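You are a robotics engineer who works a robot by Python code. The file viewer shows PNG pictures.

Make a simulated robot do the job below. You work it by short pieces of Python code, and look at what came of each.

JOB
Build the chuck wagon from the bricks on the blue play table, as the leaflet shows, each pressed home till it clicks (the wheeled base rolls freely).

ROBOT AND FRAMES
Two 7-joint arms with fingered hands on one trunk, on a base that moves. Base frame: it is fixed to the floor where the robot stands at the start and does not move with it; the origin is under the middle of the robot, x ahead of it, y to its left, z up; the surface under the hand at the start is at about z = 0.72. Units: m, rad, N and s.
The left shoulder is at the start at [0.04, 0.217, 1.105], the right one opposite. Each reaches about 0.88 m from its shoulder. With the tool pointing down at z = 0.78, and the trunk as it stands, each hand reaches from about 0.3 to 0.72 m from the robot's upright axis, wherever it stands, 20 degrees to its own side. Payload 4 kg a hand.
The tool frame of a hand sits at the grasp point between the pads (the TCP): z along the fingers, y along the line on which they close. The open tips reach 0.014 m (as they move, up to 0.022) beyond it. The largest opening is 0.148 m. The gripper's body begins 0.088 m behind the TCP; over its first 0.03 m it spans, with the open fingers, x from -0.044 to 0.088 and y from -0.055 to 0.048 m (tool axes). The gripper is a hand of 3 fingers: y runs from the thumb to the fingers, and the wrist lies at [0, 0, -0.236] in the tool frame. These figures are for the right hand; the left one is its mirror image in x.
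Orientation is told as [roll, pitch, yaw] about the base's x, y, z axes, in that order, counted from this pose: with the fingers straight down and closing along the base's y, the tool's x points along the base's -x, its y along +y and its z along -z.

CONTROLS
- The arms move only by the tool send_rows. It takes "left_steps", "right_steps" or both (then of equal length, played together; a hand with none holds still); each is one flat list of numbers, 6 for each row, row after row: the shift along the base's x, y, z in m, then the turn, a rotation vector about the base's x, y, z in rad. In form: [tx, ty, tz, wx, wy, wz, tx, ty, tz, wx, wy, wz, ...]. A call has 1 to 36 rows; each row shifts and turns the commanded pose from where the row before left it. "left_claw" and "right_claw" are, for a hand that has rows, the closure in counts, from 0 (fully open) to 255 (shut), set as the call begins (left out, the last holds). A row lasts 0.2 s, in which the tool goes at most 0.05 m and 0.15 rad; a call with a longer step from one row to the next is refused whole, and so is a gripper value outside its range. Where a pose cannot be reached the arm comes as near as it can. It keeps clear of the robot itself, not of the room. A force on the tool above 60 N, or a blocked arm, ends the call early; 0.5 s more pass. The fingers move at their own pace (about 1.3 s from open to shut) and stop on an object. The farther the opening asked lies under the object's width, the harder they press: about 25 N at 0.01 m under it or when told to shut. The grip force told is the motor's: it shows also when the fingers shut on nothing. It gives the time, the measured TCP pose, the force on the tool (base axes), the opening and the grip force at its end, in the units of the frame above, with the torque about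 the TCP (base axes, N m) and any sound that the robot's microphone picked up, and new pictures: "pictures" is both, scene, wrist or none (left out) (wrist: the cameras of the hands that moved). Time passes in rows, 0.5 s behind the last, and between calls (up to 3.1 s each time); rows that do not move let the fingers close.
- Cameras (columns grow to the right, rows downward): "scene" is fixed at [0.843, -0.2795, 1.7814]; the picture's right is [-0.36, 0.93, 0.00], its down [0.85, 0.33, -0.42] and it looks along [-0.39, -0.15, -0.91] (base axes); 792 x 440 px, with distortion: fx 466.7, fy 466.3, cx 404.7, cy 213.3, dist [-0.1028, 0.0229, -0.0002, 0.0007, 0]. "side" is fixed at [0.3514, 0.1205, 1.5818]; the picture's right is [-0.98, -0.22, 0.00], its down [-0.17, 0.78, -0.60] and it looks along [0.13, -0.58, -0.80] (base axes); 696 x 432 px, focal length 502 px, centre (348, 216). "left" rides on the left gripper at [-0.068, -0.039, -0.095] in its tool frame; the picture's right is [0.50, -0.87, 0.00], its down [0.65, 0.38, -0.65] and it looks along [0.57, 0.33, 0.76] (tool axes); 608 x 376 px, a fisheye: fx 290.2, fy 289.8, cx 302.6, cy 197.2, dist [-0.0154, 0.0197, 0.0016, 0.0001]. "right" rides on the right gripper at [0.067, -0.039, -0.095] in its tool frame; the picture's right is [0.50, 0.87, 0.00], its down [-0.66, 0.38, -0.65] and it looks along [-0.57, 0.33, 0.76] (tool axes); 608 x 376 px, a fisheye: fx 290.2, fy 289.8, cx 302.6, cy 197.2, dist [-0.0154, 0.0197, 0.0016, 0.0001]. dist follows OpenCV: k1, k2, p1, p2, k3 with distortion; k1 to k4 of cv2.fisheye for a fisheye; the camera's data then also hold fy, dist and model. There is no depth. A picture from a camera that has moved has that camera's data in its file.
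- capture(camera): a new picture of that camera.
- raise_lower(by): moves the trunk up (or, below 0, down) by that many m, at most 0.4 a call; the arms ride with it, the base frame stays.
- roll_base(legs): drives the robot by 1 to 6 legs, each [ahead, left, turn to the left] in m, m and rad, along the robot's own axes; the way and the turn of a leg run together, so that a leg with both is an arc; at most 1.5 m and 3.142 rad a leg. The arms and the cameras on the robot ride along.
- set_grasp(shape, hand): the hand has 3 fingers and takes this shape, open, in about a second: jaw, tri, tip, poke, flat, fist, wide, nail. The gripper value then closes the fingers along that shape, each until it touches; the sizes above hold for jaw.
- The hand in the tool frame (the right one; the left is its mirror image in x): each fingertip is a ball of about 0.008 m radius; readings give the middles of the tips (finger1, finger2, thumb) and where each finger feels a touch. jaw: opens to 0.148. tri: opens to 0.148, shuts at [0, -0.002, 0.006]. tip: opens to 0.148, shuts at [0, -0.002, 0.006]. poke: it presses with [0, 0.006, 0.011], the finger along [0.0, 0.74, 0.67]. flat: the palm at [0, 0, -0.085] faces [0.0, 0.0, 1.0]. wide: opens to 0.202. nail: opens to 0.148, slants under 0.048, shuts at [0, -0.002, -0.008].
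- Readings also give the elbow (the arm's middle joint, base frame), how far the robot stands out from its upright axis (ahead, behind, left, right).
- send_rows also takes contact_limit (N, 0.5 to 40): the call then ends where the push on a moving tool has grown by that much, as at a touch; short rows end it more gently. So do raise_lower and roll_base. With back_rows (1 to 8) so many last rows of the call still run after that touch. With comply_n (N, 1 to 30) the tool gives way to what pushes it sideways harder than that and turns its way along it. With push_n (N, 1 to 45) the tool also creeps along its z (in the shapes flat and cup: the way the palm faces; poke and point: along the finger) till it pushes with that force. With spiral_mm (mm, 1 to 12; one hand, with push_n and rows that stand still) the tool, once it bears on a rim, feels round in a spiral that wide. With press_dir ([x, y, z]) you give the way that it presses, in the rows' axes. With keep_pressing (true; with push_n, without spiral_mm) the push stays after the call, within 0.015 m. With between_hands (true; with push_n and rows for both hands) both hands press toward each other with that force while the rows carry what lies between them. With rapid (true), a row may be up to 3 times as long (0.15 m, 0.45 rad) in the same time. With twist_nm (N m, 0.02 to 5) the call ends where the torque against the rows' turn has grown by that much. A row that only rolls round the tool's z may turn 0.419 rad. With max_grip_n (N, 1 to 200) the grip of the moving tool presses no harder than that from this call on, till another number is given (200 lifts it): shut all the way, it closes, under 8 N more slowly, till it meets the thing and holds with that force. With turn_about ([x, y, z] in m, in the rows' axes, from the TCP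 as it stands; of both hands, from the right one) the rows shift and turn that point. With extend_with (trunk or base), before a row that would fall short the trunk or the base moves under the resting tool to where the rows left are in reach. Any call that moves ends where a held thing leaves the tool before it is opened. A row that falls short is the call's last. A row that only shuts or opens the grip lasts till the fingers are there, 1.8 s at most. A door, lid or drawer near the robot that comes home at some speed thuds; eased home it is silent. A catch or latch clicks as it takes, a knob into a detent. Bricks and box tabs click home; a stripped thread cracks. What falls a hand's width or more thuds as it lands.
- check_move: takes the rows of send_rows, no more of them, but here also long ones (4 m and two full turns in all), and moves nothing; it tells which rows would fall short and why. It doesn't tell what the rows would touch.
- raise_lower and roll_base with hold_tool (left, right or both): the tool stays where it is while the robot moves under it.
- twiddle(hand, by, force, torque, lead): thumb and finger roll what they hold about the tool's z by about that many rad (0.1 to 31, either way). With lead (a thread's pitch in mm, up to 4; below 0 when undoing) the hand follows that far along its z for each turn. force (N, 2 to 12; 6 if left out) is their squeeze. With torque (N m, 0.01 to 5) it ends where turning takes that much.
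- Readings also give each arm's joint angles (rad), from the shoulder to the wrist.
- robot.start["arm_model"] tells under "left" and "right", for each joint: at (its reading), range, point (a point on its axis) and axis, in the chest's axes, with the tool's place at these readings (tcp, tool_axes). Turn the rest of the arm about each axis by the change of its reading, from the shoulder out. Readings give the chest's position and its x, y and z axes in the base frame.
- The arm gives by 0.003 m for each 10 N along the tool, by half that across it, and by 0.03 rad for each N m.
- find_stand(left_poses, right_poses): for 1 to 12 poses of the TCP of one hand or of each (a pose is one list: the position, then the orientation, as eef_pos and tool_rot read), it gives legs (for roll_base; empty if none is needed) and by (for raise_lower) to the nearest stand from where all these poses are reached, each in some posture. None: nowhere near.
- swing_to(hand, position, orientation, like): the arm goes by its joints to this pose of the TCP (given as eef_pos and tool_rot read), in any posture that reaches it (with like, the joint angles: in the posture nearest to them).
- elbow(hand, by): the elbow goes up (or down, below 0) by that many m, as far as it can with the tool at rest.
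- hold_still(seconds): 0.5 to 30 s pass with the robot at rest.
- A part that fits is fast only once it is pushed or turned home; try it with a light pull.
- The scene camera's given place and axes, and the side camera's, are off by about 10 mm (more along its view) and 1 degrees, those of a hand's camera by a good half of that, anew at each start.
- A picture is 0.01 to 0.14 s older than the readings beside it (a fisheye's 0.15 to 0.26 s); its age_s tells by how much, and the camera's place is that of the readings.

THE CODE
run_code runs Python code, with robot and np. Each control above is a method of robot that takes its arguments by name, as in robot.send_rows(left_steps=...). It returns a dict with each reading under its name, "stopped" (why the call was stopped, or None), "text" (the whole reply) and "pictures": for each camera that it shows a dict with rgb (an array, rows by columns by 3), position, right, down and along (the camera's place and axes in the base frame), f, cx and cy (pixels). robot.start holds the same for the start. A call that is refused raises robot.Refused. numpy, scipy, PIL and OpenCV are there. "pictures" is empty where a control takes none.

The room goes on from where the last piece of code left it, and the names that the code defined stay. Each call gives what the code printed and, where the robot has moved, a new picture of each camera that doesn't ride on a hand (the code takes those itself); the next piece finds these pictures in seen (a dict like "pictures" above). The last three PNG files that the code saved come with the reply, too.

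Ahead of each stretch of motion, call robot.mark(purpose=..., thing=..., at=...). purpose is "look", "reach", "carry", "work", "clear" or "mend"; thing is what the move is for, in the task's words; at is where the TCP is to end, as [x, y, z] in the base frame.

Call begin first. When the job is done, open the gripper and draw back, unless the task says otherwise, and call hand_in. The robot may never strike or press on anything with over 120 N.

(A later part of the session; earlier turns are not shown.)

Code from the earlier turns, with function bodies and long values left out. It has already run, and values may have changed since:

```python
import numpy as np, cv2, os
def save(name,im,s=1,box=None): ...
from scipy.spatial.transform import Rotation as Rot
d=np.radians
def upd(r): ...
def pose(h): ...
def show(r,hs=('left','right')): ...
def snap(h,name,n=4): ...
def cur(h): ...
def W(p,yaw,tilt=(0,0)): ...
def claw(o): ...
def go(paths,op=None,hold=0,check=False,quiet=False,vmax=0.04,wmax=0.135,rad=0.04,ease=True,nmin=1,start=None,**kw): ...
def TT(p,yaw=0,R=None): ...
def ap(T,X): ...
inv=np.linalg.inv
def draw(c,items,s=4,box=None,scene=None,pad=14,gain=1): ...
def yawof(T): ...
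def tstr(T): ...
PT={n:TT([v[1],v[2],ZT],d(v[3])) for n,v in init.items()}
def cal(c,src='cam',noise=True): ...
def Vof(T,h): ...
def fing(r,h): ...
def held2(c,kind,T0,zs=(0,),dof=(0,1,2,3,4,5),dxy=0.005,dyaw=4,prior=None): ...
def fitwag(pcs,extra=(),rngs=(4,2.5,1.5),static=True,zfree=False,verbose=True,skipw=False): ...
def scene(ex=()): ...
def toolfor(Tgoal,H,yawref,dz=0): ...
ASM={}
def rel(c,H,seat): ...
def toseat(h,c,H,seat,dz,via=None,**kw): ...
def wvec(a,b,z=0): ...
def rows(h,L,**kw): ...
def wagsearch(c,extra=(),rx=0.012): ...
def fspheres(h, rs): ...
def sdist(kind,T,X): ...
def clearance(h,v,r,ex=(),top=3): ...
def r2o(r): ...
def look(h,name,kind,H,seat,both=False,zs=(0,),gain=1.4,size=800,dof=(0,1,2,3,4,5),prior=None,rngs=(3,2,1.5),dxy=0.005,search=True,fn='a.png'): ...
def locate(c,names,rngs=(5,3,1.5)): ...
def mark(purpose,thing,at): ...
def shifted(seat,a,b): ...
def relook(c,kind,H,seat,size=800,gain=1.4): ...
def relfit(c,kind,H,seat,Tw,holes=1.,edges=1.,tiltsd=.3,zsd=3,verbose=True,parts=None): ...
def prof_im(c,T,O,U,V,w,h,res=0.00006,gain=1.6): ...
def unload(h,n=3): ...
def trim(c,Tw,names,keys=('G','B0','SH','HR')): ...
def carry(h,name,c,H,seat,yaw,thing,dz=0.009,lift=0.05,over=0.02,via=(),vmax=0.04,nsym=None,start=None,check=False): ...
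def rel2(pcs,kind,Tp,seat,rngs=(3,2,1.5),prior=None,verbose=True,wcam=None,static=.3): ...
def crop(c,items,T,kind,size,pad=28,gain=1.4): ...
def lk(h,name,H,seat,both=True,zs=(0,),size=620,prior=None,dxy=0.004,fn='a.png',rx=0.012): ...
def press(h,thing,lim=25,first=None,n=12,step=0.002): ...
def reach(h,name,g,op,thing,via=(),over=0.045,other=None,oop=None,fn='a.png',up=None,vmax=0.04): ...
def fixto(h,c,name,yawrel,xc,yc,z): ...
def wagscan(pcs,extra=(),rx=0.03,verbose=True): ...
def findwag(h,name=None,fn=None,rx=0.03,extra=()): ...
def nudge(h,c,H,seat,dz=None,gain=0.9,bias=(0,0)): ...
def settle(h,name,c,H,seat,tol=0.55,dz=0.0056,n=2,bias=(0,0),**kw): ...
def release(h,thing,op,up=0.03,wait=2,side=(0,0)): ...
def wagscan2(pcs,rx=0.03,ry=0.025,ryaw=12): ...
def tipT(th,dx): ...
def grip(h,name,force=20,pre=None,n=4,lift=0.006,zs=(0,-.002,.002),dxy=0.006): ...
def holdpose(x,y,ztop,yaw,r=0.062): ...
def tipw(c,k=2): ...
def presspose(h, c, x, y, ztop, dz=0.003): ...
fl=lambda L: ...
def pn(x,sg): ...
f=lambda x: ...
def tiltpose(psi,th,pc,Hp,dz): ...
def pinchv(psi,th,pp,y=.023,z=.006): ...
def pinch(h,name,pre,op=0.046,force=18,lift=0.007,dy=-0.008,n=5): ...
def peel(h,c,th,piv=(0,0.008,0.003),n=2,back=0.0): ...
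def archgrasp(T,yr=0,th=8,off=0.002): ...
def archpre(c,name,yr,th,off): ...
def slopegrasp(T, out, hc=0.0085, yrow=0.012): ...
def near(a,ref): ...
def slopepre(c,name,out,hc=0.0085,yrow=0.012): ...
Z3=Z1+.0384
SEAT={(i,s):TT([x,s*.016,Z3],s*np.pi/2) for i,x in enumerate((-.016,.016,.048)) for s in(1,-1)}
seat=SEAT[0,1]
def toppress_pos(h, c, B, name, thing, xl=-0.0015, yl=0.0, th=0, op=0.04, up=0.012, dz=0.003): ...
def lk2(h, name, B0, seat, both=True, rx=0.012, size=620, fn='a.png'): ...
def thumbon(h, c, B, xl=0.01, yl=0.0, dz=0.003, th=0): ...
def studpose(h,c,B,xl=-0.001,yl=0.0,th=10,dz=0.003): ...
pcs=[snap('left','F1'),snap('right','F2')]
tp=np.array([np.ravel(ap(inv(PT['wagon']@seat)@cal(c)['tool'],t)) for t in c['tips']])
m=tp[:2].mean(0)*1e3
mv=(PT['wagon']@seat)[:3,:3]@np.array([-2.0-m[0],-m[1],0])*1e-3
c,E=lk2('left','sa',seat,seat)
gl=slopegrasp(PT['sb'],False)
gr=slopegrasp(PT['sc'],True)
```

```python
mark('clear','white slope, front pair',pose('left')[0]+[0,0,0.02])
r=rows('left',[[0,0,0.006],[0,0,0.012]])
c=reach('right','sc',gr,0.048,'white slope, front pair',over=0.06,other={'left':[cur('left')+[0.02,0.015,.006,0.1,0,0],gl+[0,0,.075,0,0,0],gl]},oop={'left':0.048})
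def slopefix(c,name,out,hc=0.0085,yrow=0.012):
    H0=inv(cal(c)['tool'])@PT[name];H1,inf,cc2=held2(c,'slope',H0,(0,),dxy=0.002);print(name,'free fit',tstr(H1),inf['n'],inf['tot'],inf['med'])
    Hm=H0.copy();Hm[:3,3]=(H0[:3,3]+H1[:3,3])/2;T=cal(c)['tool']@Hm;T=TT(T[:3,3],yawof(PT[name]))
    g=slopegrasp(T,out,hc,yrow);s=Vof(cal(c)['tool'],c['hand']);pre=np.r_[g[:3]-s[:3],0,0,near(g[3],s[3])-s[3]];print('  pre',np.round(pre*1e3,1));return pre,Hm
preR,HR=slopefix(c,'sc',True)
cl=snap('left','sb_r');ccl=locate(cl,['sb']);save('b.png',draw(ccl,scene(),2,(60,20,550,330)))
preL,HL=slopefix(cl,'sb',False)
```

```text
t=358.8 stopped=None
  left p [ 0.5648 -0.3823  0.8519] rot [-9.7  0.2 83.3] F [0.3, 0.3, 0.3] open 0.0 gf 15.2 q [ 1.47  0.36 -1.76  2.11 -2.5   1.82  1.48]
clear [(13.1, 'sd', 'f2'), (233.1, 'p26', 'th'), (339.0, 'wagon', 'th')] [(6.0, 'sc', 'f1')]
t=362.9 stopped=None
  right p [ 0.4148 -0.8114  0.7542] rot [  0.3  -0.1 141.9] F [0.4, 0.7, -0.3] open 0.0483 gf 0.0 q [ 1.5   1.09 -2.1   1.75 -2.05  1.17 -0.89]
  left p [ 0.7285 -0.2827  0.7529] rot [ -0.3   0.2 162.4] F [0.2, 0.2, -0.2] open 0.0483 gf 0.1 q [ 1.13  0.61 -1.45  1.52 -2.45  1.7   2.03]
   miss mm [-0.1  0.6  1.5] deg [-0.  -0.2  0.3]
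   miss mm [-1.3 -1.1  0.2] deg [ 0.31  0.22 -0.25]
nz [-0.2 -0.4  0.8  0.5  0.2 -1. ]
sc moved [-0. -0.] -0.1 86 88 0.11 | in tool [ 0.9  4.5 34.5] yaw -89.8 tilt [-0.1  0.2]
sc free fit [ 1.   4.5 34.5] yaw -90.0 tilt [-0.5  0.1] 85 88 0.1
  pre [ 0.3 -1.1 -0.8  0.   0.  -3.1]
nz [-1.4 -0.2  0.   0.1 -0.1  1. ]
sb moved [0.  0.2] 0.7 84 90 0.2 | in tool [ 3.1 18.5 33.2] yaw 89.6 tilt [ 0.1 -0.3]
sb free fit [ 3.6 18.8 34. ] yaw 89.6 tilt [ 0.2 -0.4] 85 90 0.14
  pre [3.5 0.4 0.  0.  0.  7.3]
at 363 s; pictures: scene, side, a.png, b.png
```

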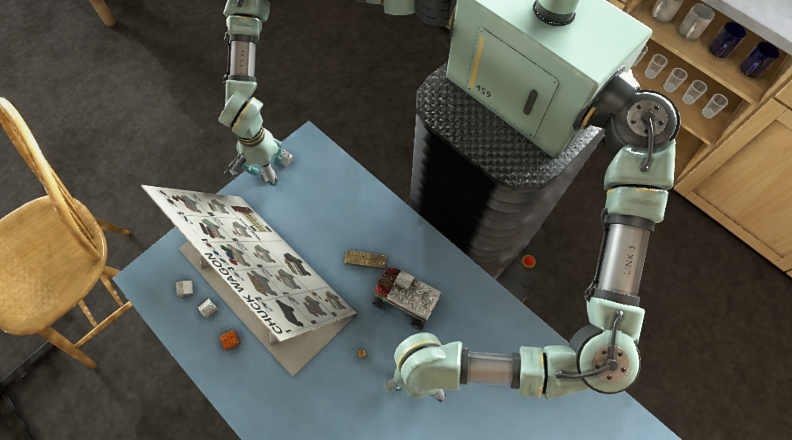

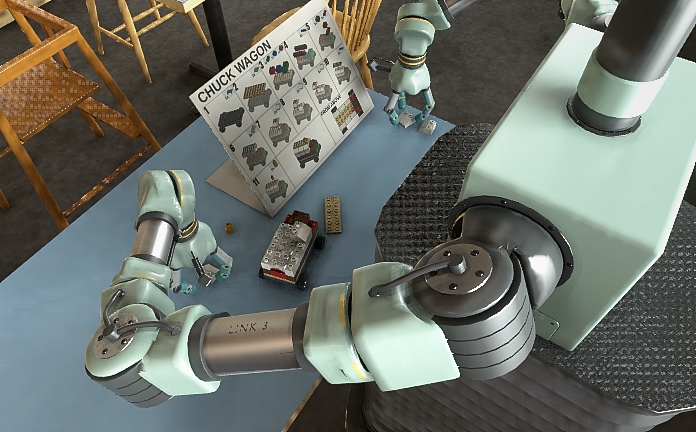

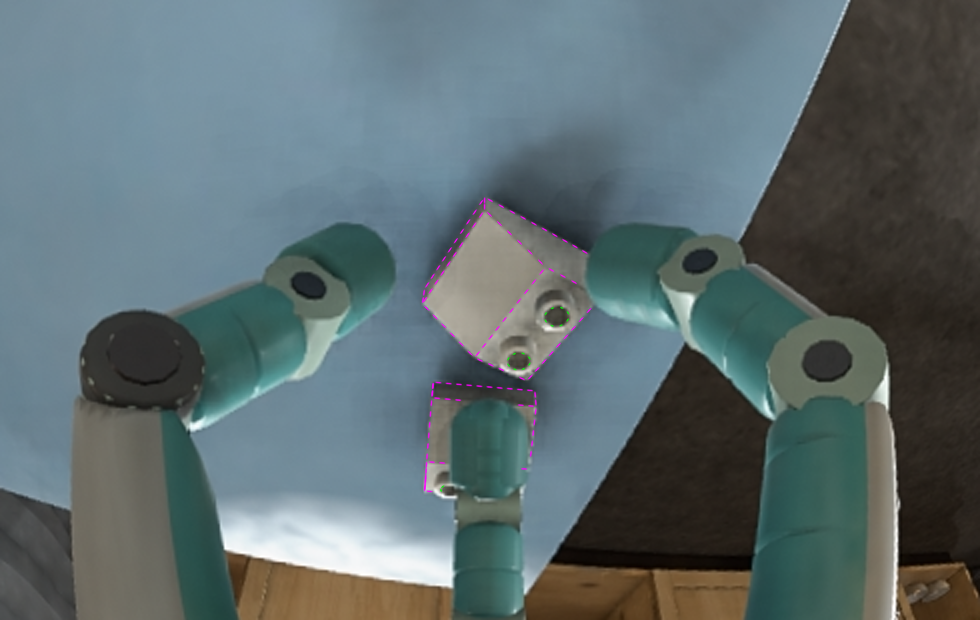

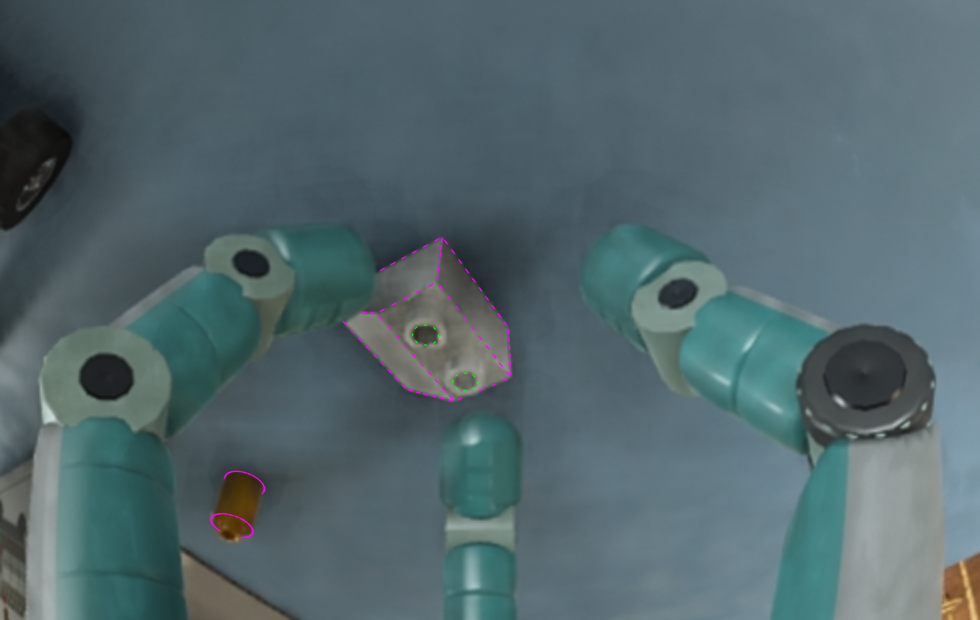

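```python
def rows2(L,Rr,**kw):
    n=max(len(L),len(Rr));L=list(L)+[[0,0,0]]*(n-len(L));Rr=list(Rr)+[[0,0,0]]*(n-len(Rr))
    r=upd(robot.send_rows(left_steps=fl(L),right_steps=fl(Rr),**kw));show(r,['left','right']);return r
r=rows2([preL*1.05],[preR*1.1])
r=rows2([[0,0,0]]*4,[[0,0,0]]*4,left_claw=claw(0.018),right_claw=claw(0.018),max_grip_n=9);fing(r,'left');fing(r,'right')
def slopeheld(h,name,out,fn):
    c=snap(h,name+'_g');H0=TT([0,(0.007-.008) if out else 0.015,0.0337],R=np.diag([-1,1,-1.])@Rot.from_rotvec([0,0,-np.pi/2 if out else np.pi/2]).as_matrix())
    H,inf,cc2=held2(c,'slope',H0,(0,-.002,.002,.005),dxy=0.004);print(name,tstr(H),inf['n'],inf['tot'],inf['med'])
    save(fn,draw(cc2,[('slope',H)],3,(170,70,440,290),gain=1.2));return c,H
if min(r['left_gripper_force'],r['right_gripper_force'])>3:
    r=rows2([[0,0,.003],[0,0,.004]],[[0,0,.003],[0,0,.004]]);fing(r,'left');fing(r,'right')
cR,HR=slopeheld('right','sc',True,'a.png');cL,HL=slopeheld('left','sb',False,'b.png')
```

```text
t=363.7 stopped=None
  left p [ 0.7313 -0.2827  0.753 ] rot [ -0.3   0.1 162.8] F [0.4, -0.1, -0.9] open 0.0483 gf 0.1 q [ 1.13  0.61 -1.44  1.5  -2.44  1.7   2.03]
  right p [ 0.4143 -0.8126  0.7536] rot [  0.3  -0.1 141.9] F [0.4, -0.2, 0.1] open 0.0483 gf 0.1 q [ 1.5   1.09 -2.1   1.75 -2.05  1.17 -0.89]
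t=370.0 stopped=None
  left p [ 0.7317 -0.2818  0.7541] rot [ -0.3   0.  162.7] F [0.0, 0.0, -0.3] open 0.0245 gf 9.3 q [ 1.13  0.61 -1.44  1.5  -2.44  1.7   2.02]
  right p [ 0.4135 -0.8127  0.7522] rot [  0.3  -0.1 141.9] F [0.3, 0.7, -0.1] open 0.0249 gf 8.7 q [ 1.5   1.09 -2.1   1.74 -2.05  1.17 -0.89]
{'left_fingertips': [[-0.0193, 0.0048, 0.0058], [0.021, 0.0072, 0.0054], [0.0001, -0.0121, 0.0021]], 'left_touch': [[-0.0144, 0.0074, 0.0142], [0.0164, 0.0087, 0.0147], None]}
{'right_fingertips': [[0.0203, 0.0062, 0.0048], [-0.0182, 0.004, 0.0049], [-0.0001, -0.0111, 0.0024]], 'right_touch': [[0.017, 0.0086, 0.014], [-0.0152, 0.0069, 0.0143], None]}
t=371.0 stopped=None
  left p [ 0.7305 -0.2808  0.7595] rot [ -0.3   0.  162.7] F [0.5, -0.7, -0.3] open 0.0245 gf 9.1 q [ 1.14  0.62 -1.44  1.51 -2.44  1.71  2.03]
  right p [ 0.416  -0.8117  0.7601] rot [  0.3   0.  141.9] F [-0.1, 0.4, 0.5] open 0.0249 gf 9.0 q [ 1.52  1.1  -2.1   1.76 -2.05  1.19 -0.9 ]
{'left_fingertips': [[-0.0193, 0.0048, 0.0058], [0.021, 0.0072, 0.0054], [0.0001, -0.0121, 0.0021]], 'left_touch': [[-0.0151, 0.0086, 0.0142], [0.016, 0.0094, 0.014], None]}
{'right_fingertips': [[0.0203, 0.0062, 0.0048], [-0.0182, 0.004, 0.0049], [-0.0001, -0.0111, 0.0024]], 'right_touch': [[0.0173, 0.0094, 0.0137], [-0.0154, 0.0074, 0.0136], None]}
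sc [ 1.6 -3.2 32.6] yaw -86.0 tilt [-0.3  2.2] 56 61 0.13
sb [ 0.2 12.7 33. ] yaw 94.6 tilt [1.3 2.8] 48 49 0.14
at 373 s; pictures: scene, side, a.png, b.png
```

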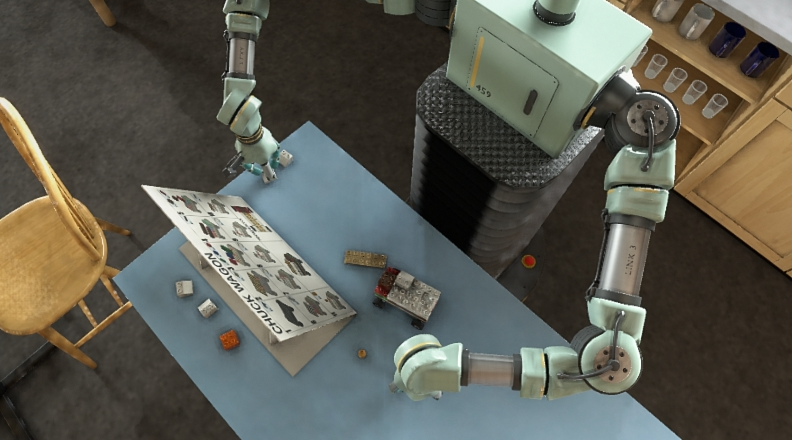

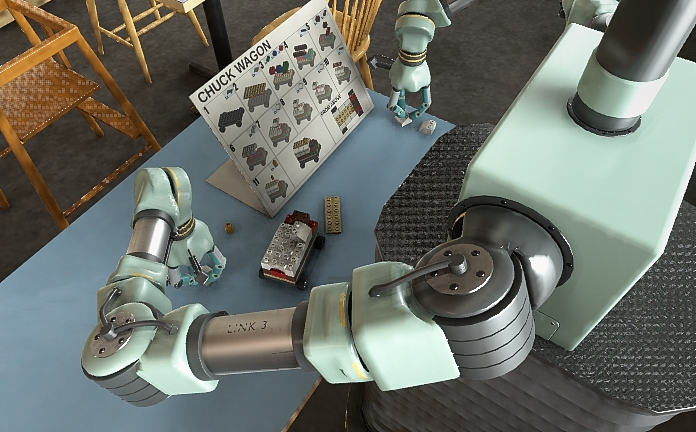

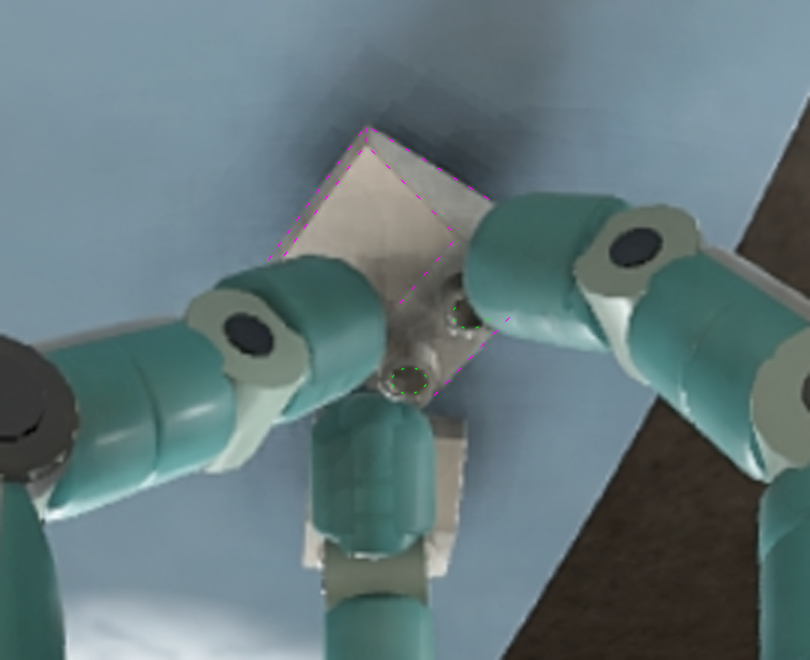

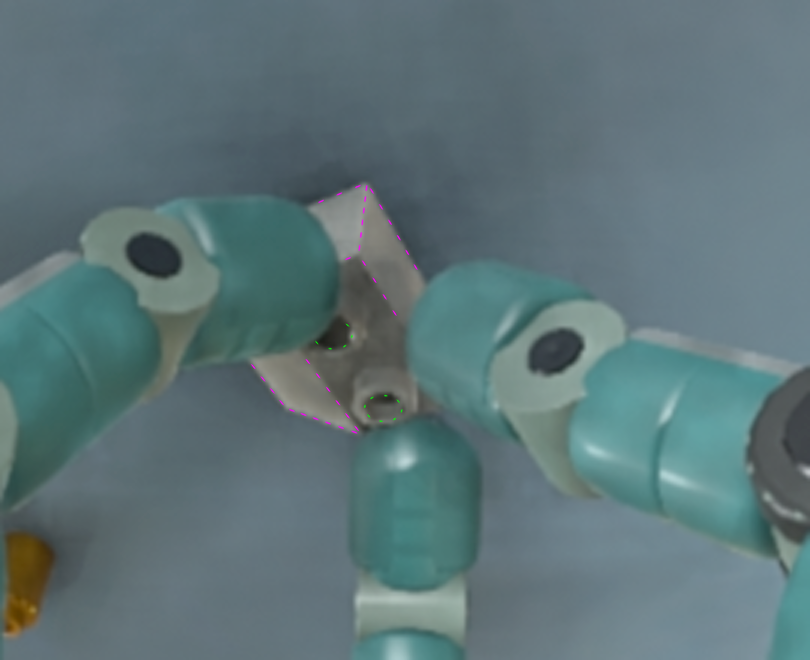

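```python
def carrypath(h,c,H,seat,yaw,dz,lift,over):
    v=toolfor(PT['wagon']@seat,H,d(yaw),dz);c0=Vof(cal(c)['tool'],h);up=c0.copy();up[2]=max(c0[2]+lift,min(v[2]+over,c0[2]+0.12))
    return c0,[up,v+[0,0,over,0,0,0],v]
seat=SEAT[0,-1];wyd=np.degrees(yawof(PT['wagon']))
c0,pR=carrypath('right',cR,HR,shifted(seat,3.5,-3.5),wyd,0.0085,0.07,0.028)
wl=W(np.ravel(ap(PT['wagon'],np.array([.150,0,0.140]))),wyd)
PT.pop('sc');PT.pop('sb')
mark('carry','white slope, front pair',pR[-1])
r=go({'right':pR,'left':[cur('left')+[0,0,.06,0,0,0],wl]},start={'right':c0,'left':cur('left')},vmax=0.04,rad=0.025);fing(r,'right');fing(r,'left')
c,H=lk('right','sc',HR,seat,rx=0.008)
```

```text
t=377.7 stopped=None
  right p [ 0.5875 -0.3828  0.8358] rot [ 2.  -0.2 87.8] F [-0.7, 0.8, -0.1] open 0.0249 gf 9.2 q [ 1.46  0.06 -1.76  1.61 -2.15  1.66  0.72]
  left p [ 0.5885 -0.2181  0.8593] rot [-0.1  0.1 84.2] F [-0.1, -0.5, 0.2] open 0.0245 gf 8.7 q [ 1.41  0.88 -1.67  2.28 -2.35  1.77  1.14]
   miss mm [-1.1 -0.4 -0.9] deg [-0.29 -0.03 -0.18]
   miss mm [0.7 2.2 0.3] deg [ 0.12 -0.13 -0.1 ]
{'right_fingertips': [[0.0203, 0.0062, 0.0048], [-0.0182, 0.004, 0.0049], [-0.0001, -0.0111, 0.0024]], 'right_touch': [[0.0167, 0.0089, 0.0138], [-0.0139, 0.0073, 0.0137], None]}
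{'left_fingertips': [[-0.0193, 0.0048, 0.0058], [0.021, 0.0072, 0.0054], [0.0001, -0.0121, 0.0021]], 'left_touch': [[-0.0148, 0.0072, 0.014], [0.0167, 0.0083, 0.0141], None]}
 wagon [ 572.3 -367.4  719. ] yaw 84.1 tilt [0. 0.] moved [2.  0.3]
 OFF [ 0.63 -1.28  7.21] yaw -0.70 tilt [-0.4 -2.6] sd [0.14 0.14 0.22 0.62 0.74 0.46] fit [(51, 57, 0.1), (25, 27, 0.11)]
 in hand [ 2.1 -3.1 32.3] yaw -85.5 tilt [ 0.4 -0.5]
at 379 s; pictures: scene, side, a.png
```

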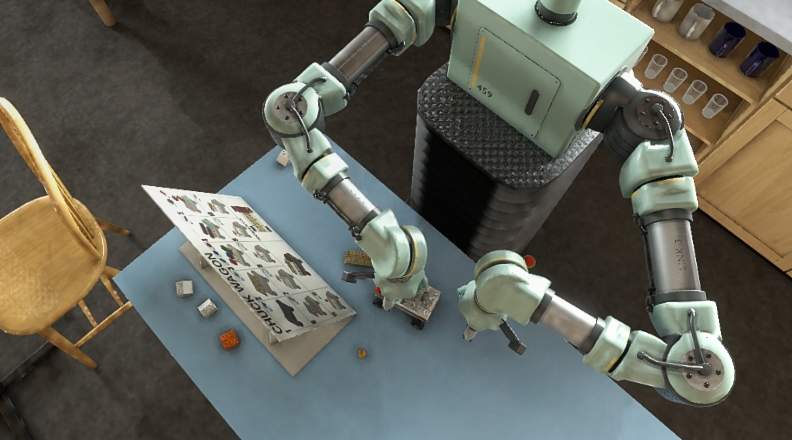

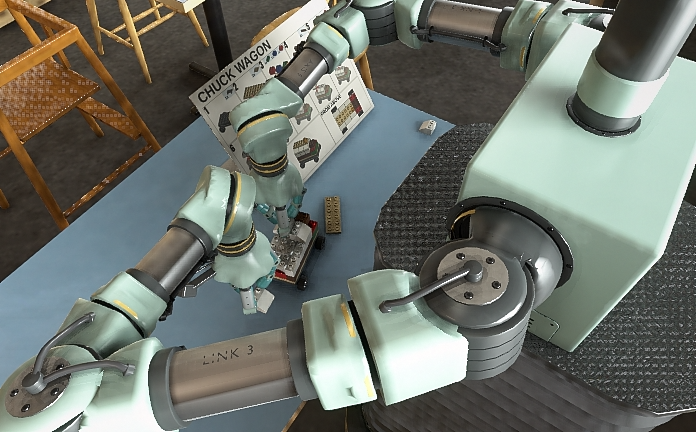

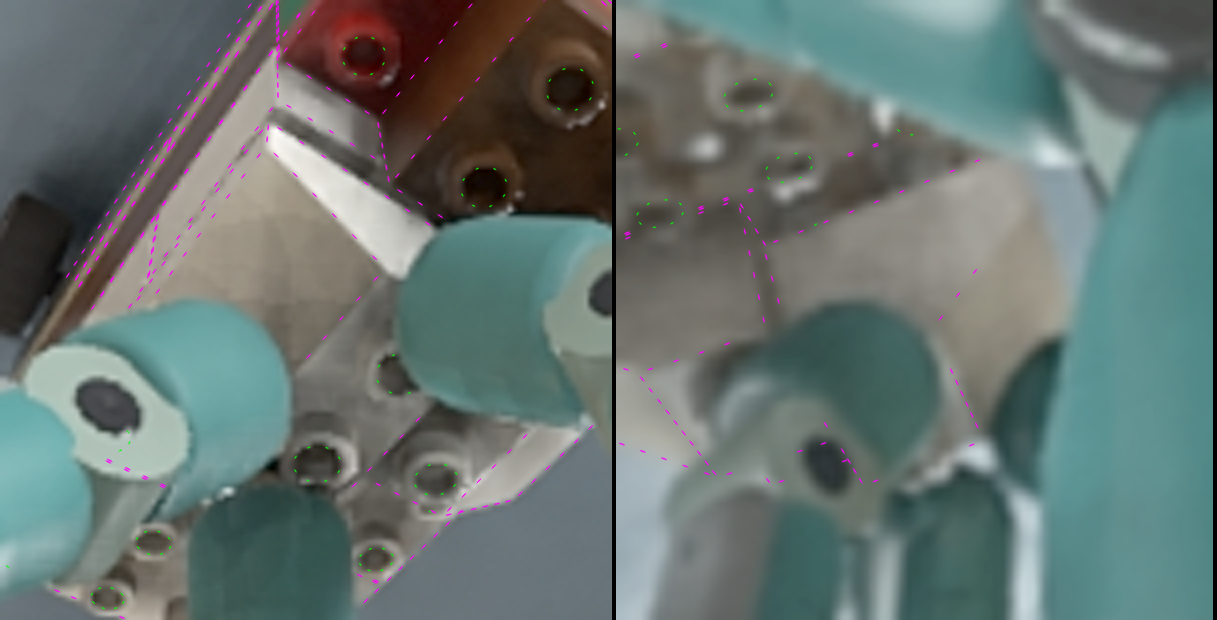

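```python
def nudgexy(h,c,H,seat,dz,bias=(0,0),gain=0.9):
    s=Vof(cal(c)['tool'],h);o=c['off'];B=cal(c)['tool']@H;yw=-yawof(inv(PT['wagon']@seat)@B);w=np.array([0,0,yw if abs(yw)>d(.45) else 0]);piv=B[:3,3]-s[:3]
    t=wvec((bias[0]-o[0])*gain,(bias[1]-o[1])*gain,dz*1e3-o[2])+piv-Rot.from_rotvec(w).as_matrix()@piv
    return np.r_[t,w]
r=rows('right',[nudgexy('right',c,H,seat,0.0060,(0.1,-0.2))])
c,H=lk('right','sc',H,seat,rx=0.004)
```

```text
t=381.5 stopped=None
  right p [ 0.5865 -0.3821  0.8355] rot [ 1.8 -0.3 88.7] F [-0.2, -0.6, -0.3] open 0.0249 gf 9.3 q [ 1.46  0.07 -1.77  1.62 -2.16  1.65  0.72]
 wagon [ 572.5 -367.5  719. ] yaw 84.1 tilt [0. 0.] moved [-0.  -0.2]
 OFF [-0.13 -0.28  5.86] yaw 0.38 tilt [-0.6 -2.7] sd [0.13 0.14 0.24 0.58 0.57 0.4 ] fit [(56, 59, 0.09), (23, 27, 0.18)]
 in hand [ 2.1 -3.  32.3] yaw -85.7 tilt [ 0.5 -0.8]
at 383 s; pictures: scene, side, a.png
```

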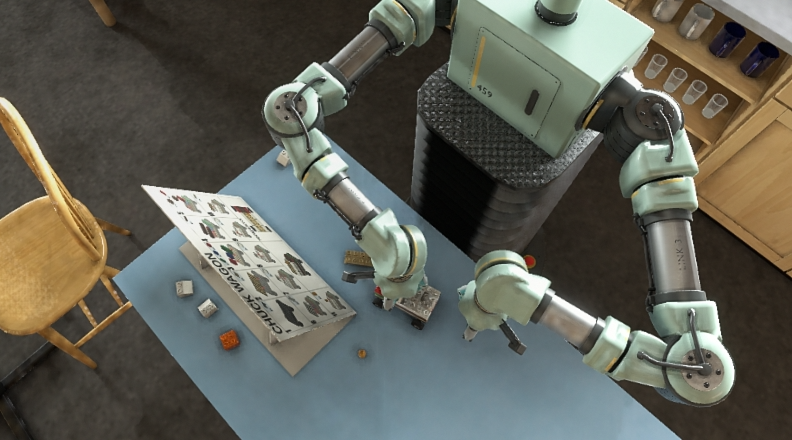

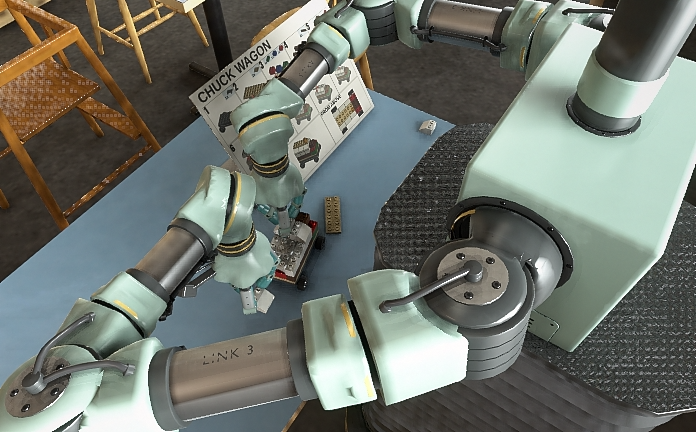

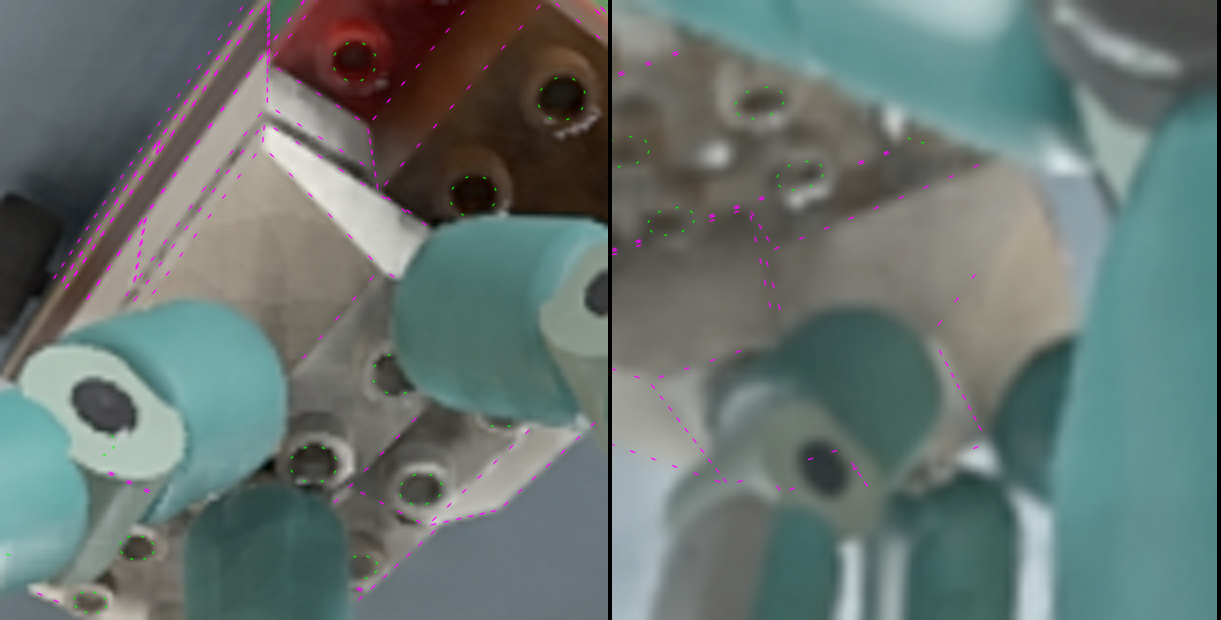

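```python
r=press('right','white slope, front pair',24,n=11,step=0.0018)
c,H=lk('right','sc',H,seat,zs=(0,-.003,-.006),rx=0.008)
```

```text
t=385.1 stopped=None heard=click
  right p [ 0.5866 -0.3821  0.8247] rot [ 2.2 -0.3 88.7] F [-3.4, 0.0, 18.5] open 0.0264 gf 9.3 q [ 1.44  0.06 -1.78  1.6  -2.16  1.64  0.71]
  >> ['heard: click']
{'right_fingertips': [[0.0196, 0.0063, 0.0032], [-0.0185, 0.0041, 0.0045], [-0.0001, -0.0111, 0.0024]], 'right_touch': [[0.0157, 0.0076, 0.0112], [-0.0155, 0.0061, 0.0123], None]}
 wagon [ 572.8 -364.4  719. ] yaw 84.1 tilt [0. 0.] moved [ 3.1 -0.1]
 OFF [ 3.39  4.5  -5.14] yaw 0.69 tilt [ 0.3 -4.6] sd [0.46 0.29 0.51 1.44 1.99 0.95] fit [(25, 32, 0.17), (6, 14, 0.21)]
 in hand [-2.8  1.1 33.9] yaw -86.0 tilt [ 0.  -2.5]
at 386 s; pictures: scene, side, a.png
```

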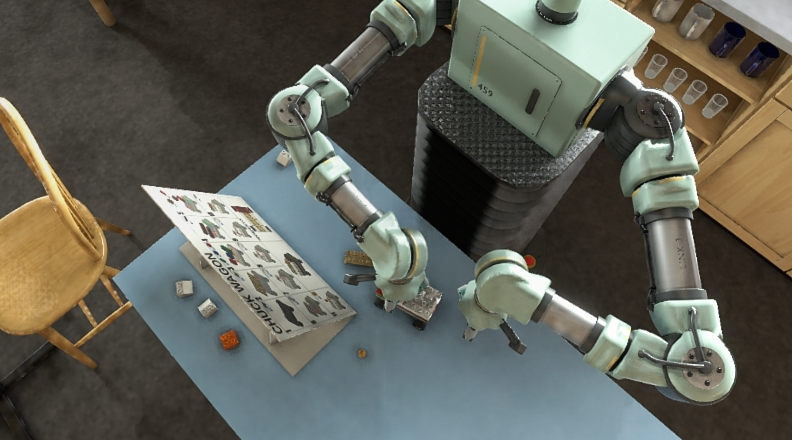

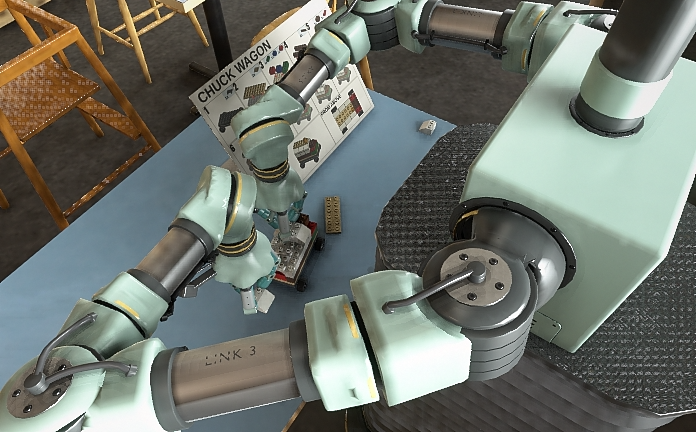

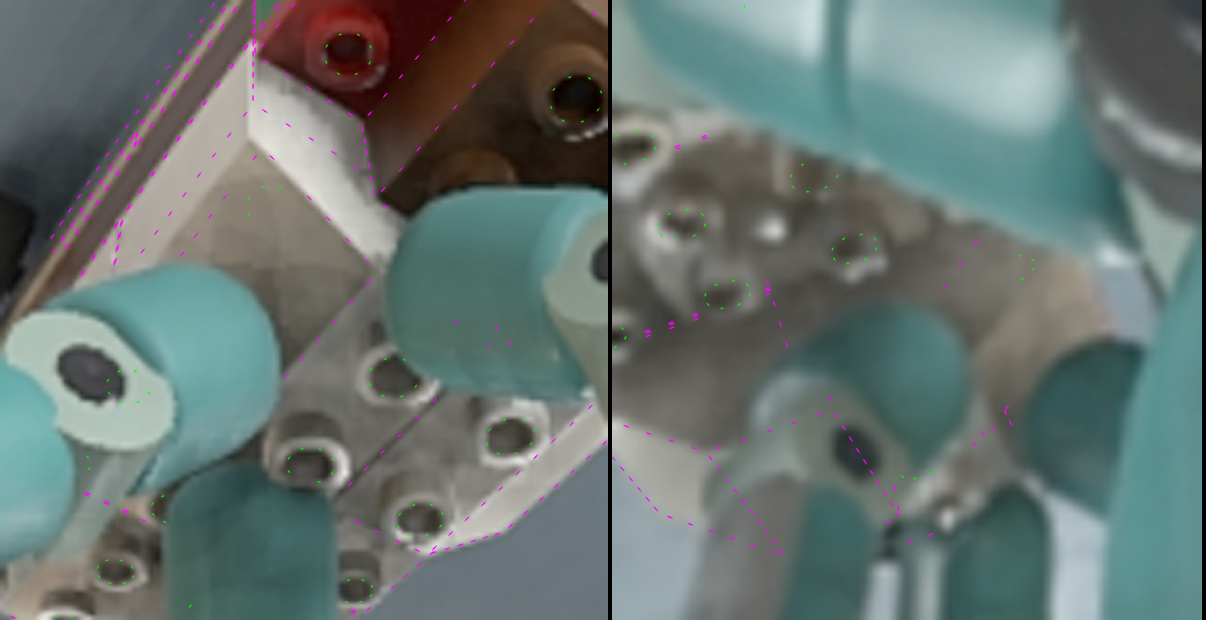

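```python
mark('clear','white slope, front pair',pose('right')[0]+[0,0,0.025])
r=rows('right',[[0,0,0.004],[0,0,0.003]])
r=rows('right',[[0,0,0.002],[0,0,0.005],[0,0,0.009],[0,0,0.009]],right_claw=claw(0.048))
c,E=lk2('right','sc',seat,seat,fn='b.png')
if np.abs(c['off']).max()<1.0:
    ASM['sc']=seat.copy()
    g=slopegrasp(PT['sd'],True);g[3]=near(g[3],cur('right')[3])
    c=reach('right','sd',g,0.048,'white slope, middle pair',over=0.06,via=[cur('right')+[-0.01,-0.05,0.005,0,0,0]])
    preR,HR=slopefix(c,'sd',True)
```

```text
t=386.9 stopped=None
  right p [ 0.5868 -0.382   0.8259] rot [ 2.2 -0.2 88.7] F [-2.7, 0.9, 8.0] open 0.0262 gf 9.0 q [ 1.44  0.06 -1.78  1.6  -2.16  1.64  0.71]
t=388.3 stopped=None
  right p [ 0.5867 -0.3834  0.8474] rot [ 2.  -0.3 88.7] F [-0.1, -0.7, 0.9] open 0.0491 gf 0.1 q [ 1.48  0.07 -1.76  1.64 -2.14  1.66  0.72]
 wagon [ 572.8 -366.1  719. ] yaw 84.1 tilt [0. 0.] moved [-1.7 -0.1]
 OFF [ 0.13 -0.46 -0.07] yaw 0.16 tilt [0.7 1.7] sd [0.16 0.17 0.28 0.65 0.79 0.42] fit [(73, 92, 0.21), (41, 44, 0.12)]
 tips in part frame [array([-15.8, -30.1,  46.1]), array([-19.2,  26.3,  46.5]), array([30.8,  2. , 42.8])]
clear [(261.2, 'p26', 'f2'), (327.6, 'wagon', 'f2'), (356.2, 'sa', 'f2')] [(6.0, 'sd', 'f1')]
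t=393.4 stopped=None
  right p [ 0.3608 -0.8004  0.7536] rot [ 0.2  0.2 75.7] F [0.2, 0.0, -0.1] open 0.0487 gf 0.1 q [ 1.33  1.25 -1.92  1.92 -2.22  1.25  0.28]
   miss mm [0.9 0.7 0.9] deg [ 0.14 -0.12  0.21]
nz [ 0.6  0.7  0.6 -0.1  0.2 -0.1]
sd moved [0. 0.] -0.0 90 94 0.11 | in tool [ 0.1  3.5 34.1] yaw -89.8 tilt [0.1 0.2]
sd free fit [ 0.2  3.5 33.9] yaw -89.7 tilt [0.2 0.1] 90 94 0.08
  pre [ 0.3 -0.3 -0.3  0.   0.  -4.2]
at 394 s; pictures: scene, side, b.png, a.png
```

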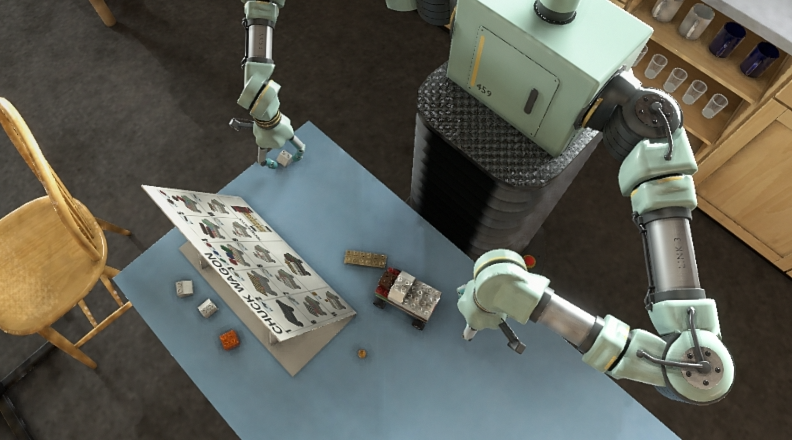

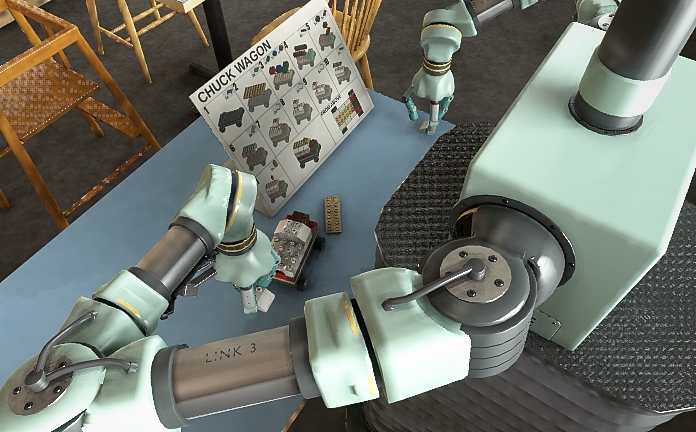

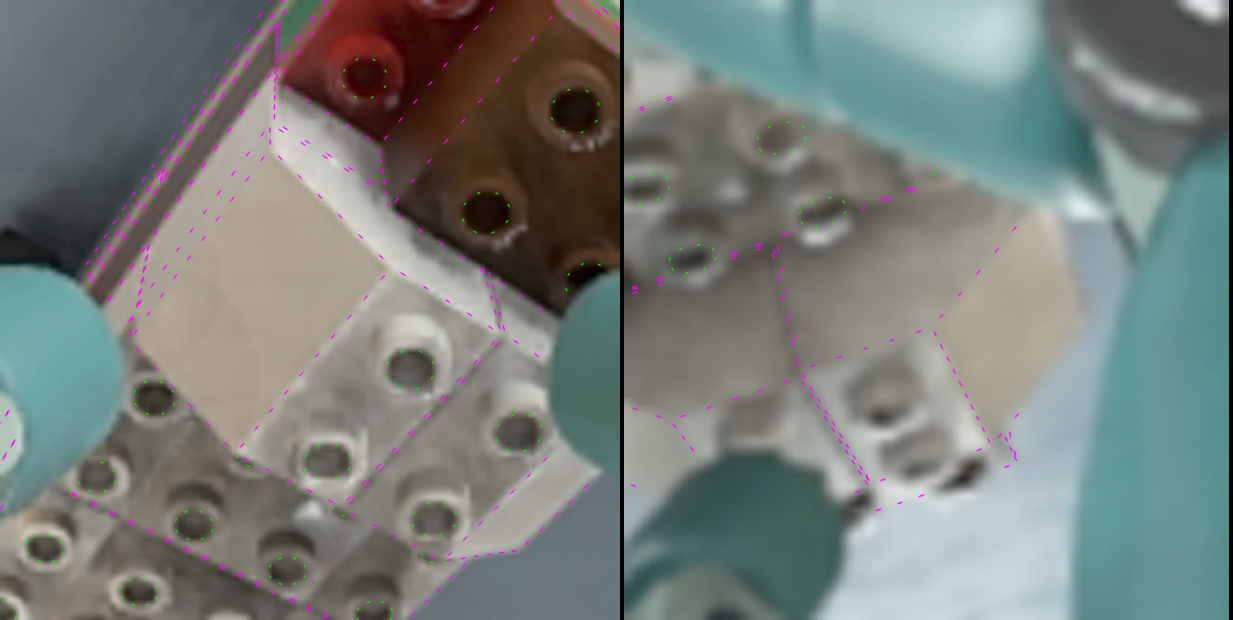

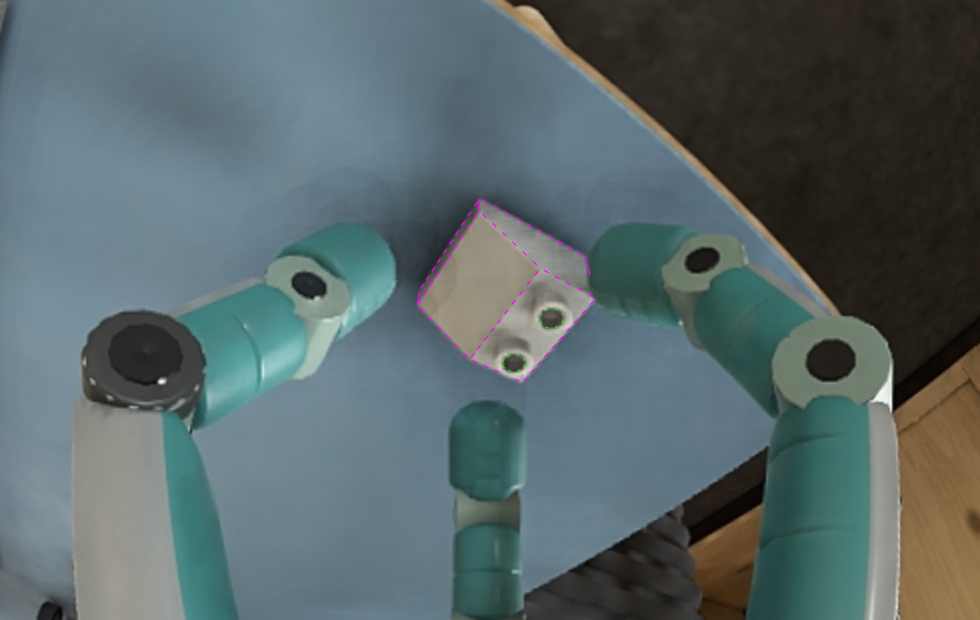

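```python
r=rows('right',[[0,0,0]]*4,right_claw=claw(0.018),max_grip_n=9);fing(r,'right')
if r['right_gripper_force']>3: r=rows('right',[[0,0,.003],[0,0,.004]]);fing(r,'right')
cR,HR=slopeheld('right','sd',True,'b.png')
if r['right_gripper_force']>5 and abs(HR[2,3]-0.033)<0.003:
    cw=findwag('left',rx=0.006)
    seat=SEAT[1,-1];wyd=np.degrees(yawof(PT['wagon']))
    c0,pR=carrypath('right',cR,HR,shifted(seat,5,-1),wyd,0.0105,0.07,0.028)
    PT.pop('sd');mark('carry','white slope, middle pair',pR[-1])
    wl=cur('left')+np.r_[wvec(25,0),0,0,0]
    r=go({'right':pR,'left':[wl]},start={'right':c0,'left':cur('left')},vmax=0.04,rad=0.025);fing(r,'right');fing(r,'left')
    c,H=lk('right','sd',HR,seat,rx=0.006)
```

```text
t=401.7 stopped=None
  right p [ 0.3609 -0.8004  0.7537] rot [ 0.2  0.2 75.7] F [0.0, 0.1, 1.0] open 0.0241 gf 8.6 q [ 1.33  1.25 -1.92  1.92 -2.22  1.25  0.28]
{'right_fingertips': [[0.0202, 0.0073, 0.0052], [-0.0176, 0.0038, 0.0047], [0.0002, -0.0098, 0.0018]], 'right_touch': [[0.0175, 0.0098, 0.0137], [-0.0149, 0.0074, 0.014], None]}
t=402.6 stopped=None
  right p [ 0.3597 -0.8001  0.7591] rot [ 0.2  0.2 75.7] F [-0.2, 0.1, 0.2] open 0.0241 gf 9.0 q [ 1.34  1.25 -1.91  1.92 -2.21  1.27  0.27]
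{'right_fingertips': [[0.0202, 0.0073, 0.0052], [-0.0176, 0.0038, 0.0047], [0.0002, -0.0098, 0.0018]], 'right_touch': [[0.0168, 0.01, 0.0143], [-0.0149, 0.0068, 0.0144], None]}
sd [ 1.6 -2.8 32.1] yaw -85.1 tilt [0.4 2.6] 57 62 0.14
 scan -1 mm score 951 next 640 at 6 median 640
wagon [ 573.1 -366.7  719. ] yaw 84.6 tilt [0. 0.] moved [-0.07  0.17 -0.51  0.  ] sd [1.28 1.14 0.3 ] n 235/280 med 0.30 nz [ 0.   0.   0.   0.4 -0.1  0. ]
t=409.3 stopped=None
  right p [ 0.5898 -0.3444  0.8392] rot [ 2.5  0.5 89.3] F [0.8, -0.2, 1.1] open 0.024 gf 8.4 q [ 1.46 -0.04 -1.73  1.55 -2.17  1.73  0.7 ]
  left p [ 0.5898 -0.1949  0.8582] rot [-0.1  0.1 84.2] F [0.3, -0.1, -0.3] open 0.0245 gf 9.0 q [ 1.42  0.96 -1.67  2.31 -2.33  1.77  1.1 ]
   miss mm [-0.8  1.2  1. ] deg [-0.14 -0.06 -0.18]
   miss mm [-0.9  0.6 -0.9] deg [ 0.   -0.06  0.01]
{'right_fingertips': [[0.0202, 0.0073, 0.0052], [-0.0176, 0.0038, 0.0047], [0.0002, -0.0098, 0.0018]], 'right_touch': [[0.0172, 0.0105, 0.0136], [-0.0147, 0.0073, 0.0142], None]}
{'left_fingertips': [[-0.0193, 0.0048, 0.0058], [0.021, 0.0072, 0.0054], [0.0001, -0.0121, 0.0021]], 'left_touch': [[-0.0154, 0.0087, 0.0141], [0.0159, 0.009, 0.0146], None]}
 wagon [ 572.8 -365.9  719. ] yaw 84.1 tilt [0. 0.] moved [0.8 0.3]
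 OFF [ 4.6  -0.15 10.7 ] yaw -0.27 tilt [ 0.5 -2.1] sd [0.14 0.13 0.22 0.62 0.69 0.42] fit [(54, 60, 0.11), (17, 20, 0.13)]
 in hand [ 1.7 -2.5 32.7] yaw -84.6 tilt [0.3 0.4]
at 410 s; pictures: scene, side, b.png, a.png
```

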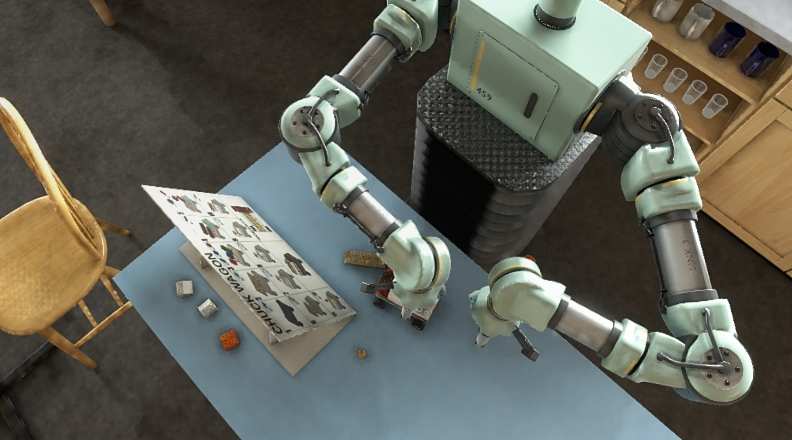

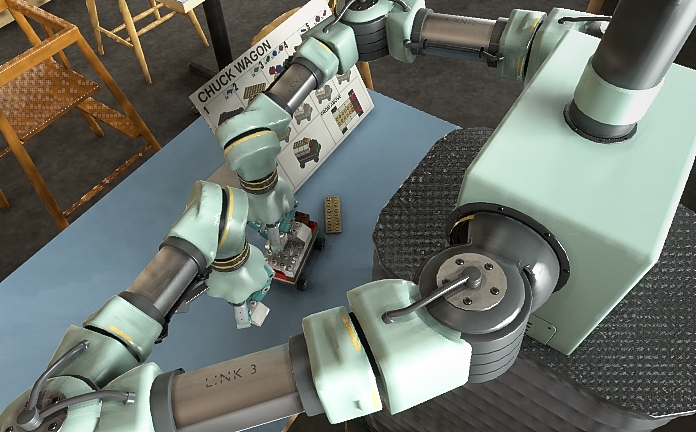

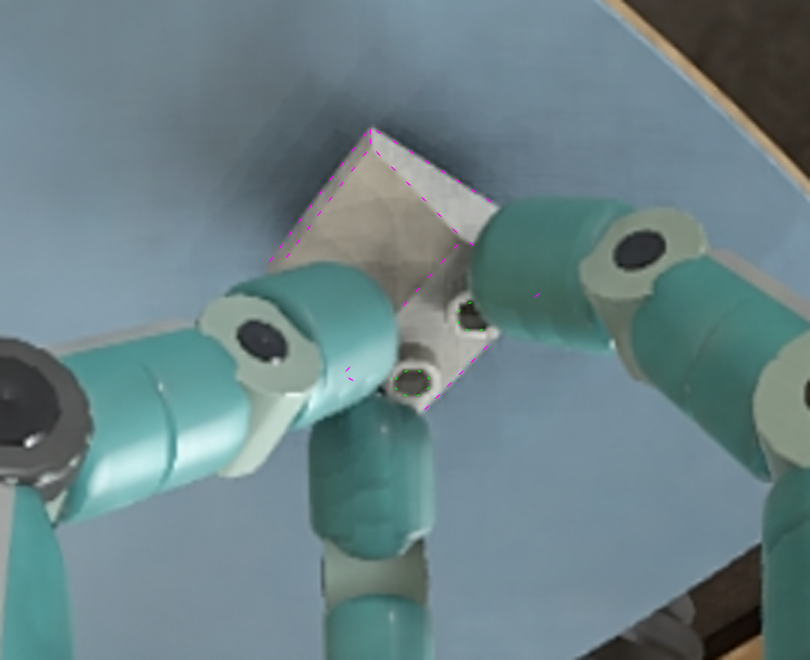

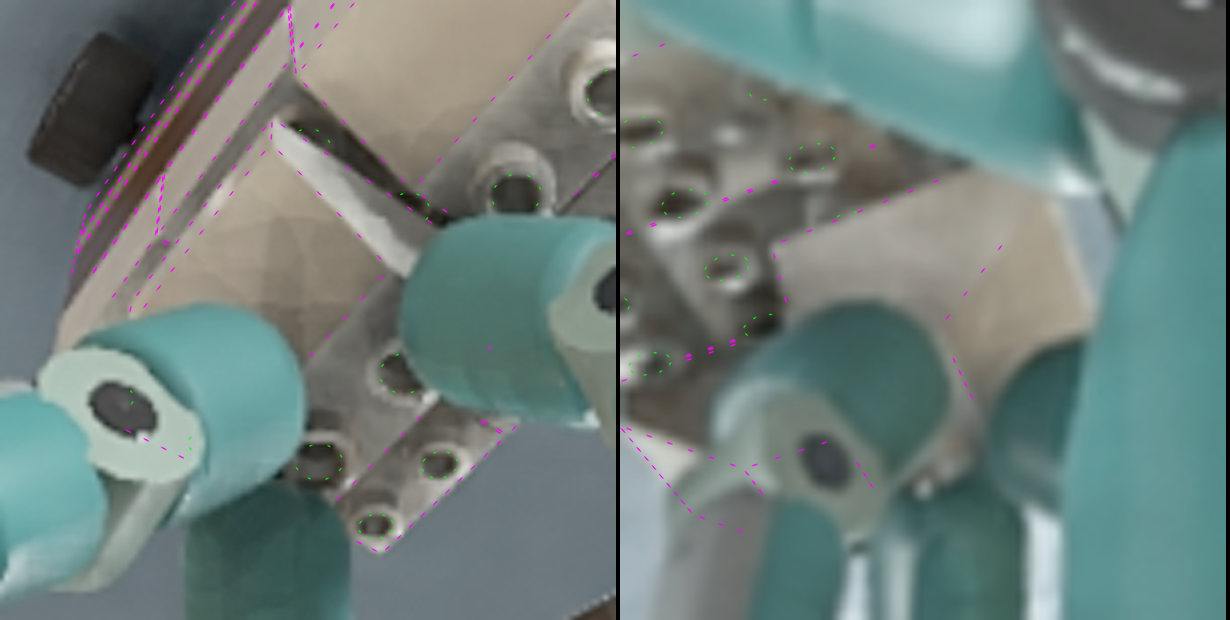

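```python
r=rows('right',[nudgexy('right',c,H,seat,0.0077,(0.0,0),gain=1.0)])
c,H=lk('right','sd',H,seat,rx=0.004);print([np.round(tipw(c,k),1) for k in range(3)],(Z3+.0235)*1e3)
```

```text
t=412.9 stopped=None
  right p [ 0.5908 -0.3497  0.8368] rot [ 2.5  0.4 89.3] F [-0.3, -0.5, -0.1] open 0.024 gf 9.2 q [ 1.46 -0.02 -1.73  1.56 -2.18  1.72  0.7 ]
 wagon [ 572.7 -365.8  719. ] yaw 84.1 tilt [0. 0.] moved [0.1 0.1]
 OFF [0.19 0.28 7.46] yaw -0.06 tilt [-0.3 -1.4] sd [0.14 0.26 0.24 1.34 0.76 0.63] fit [(47, 55, 0.11), (20, 24, 0.12)]
 in hand [ 1.3 -2.6 32.8] yaw -84.8 tilt [1.  1.2]
[array([ -3.1,  -8.8, 112.2]), array([ 34.8,  -8.9, 112.1]), array([ 18.4, -24.2, 114.6])] 100.0
at 414 s; pictures: scene, side, a.png
```

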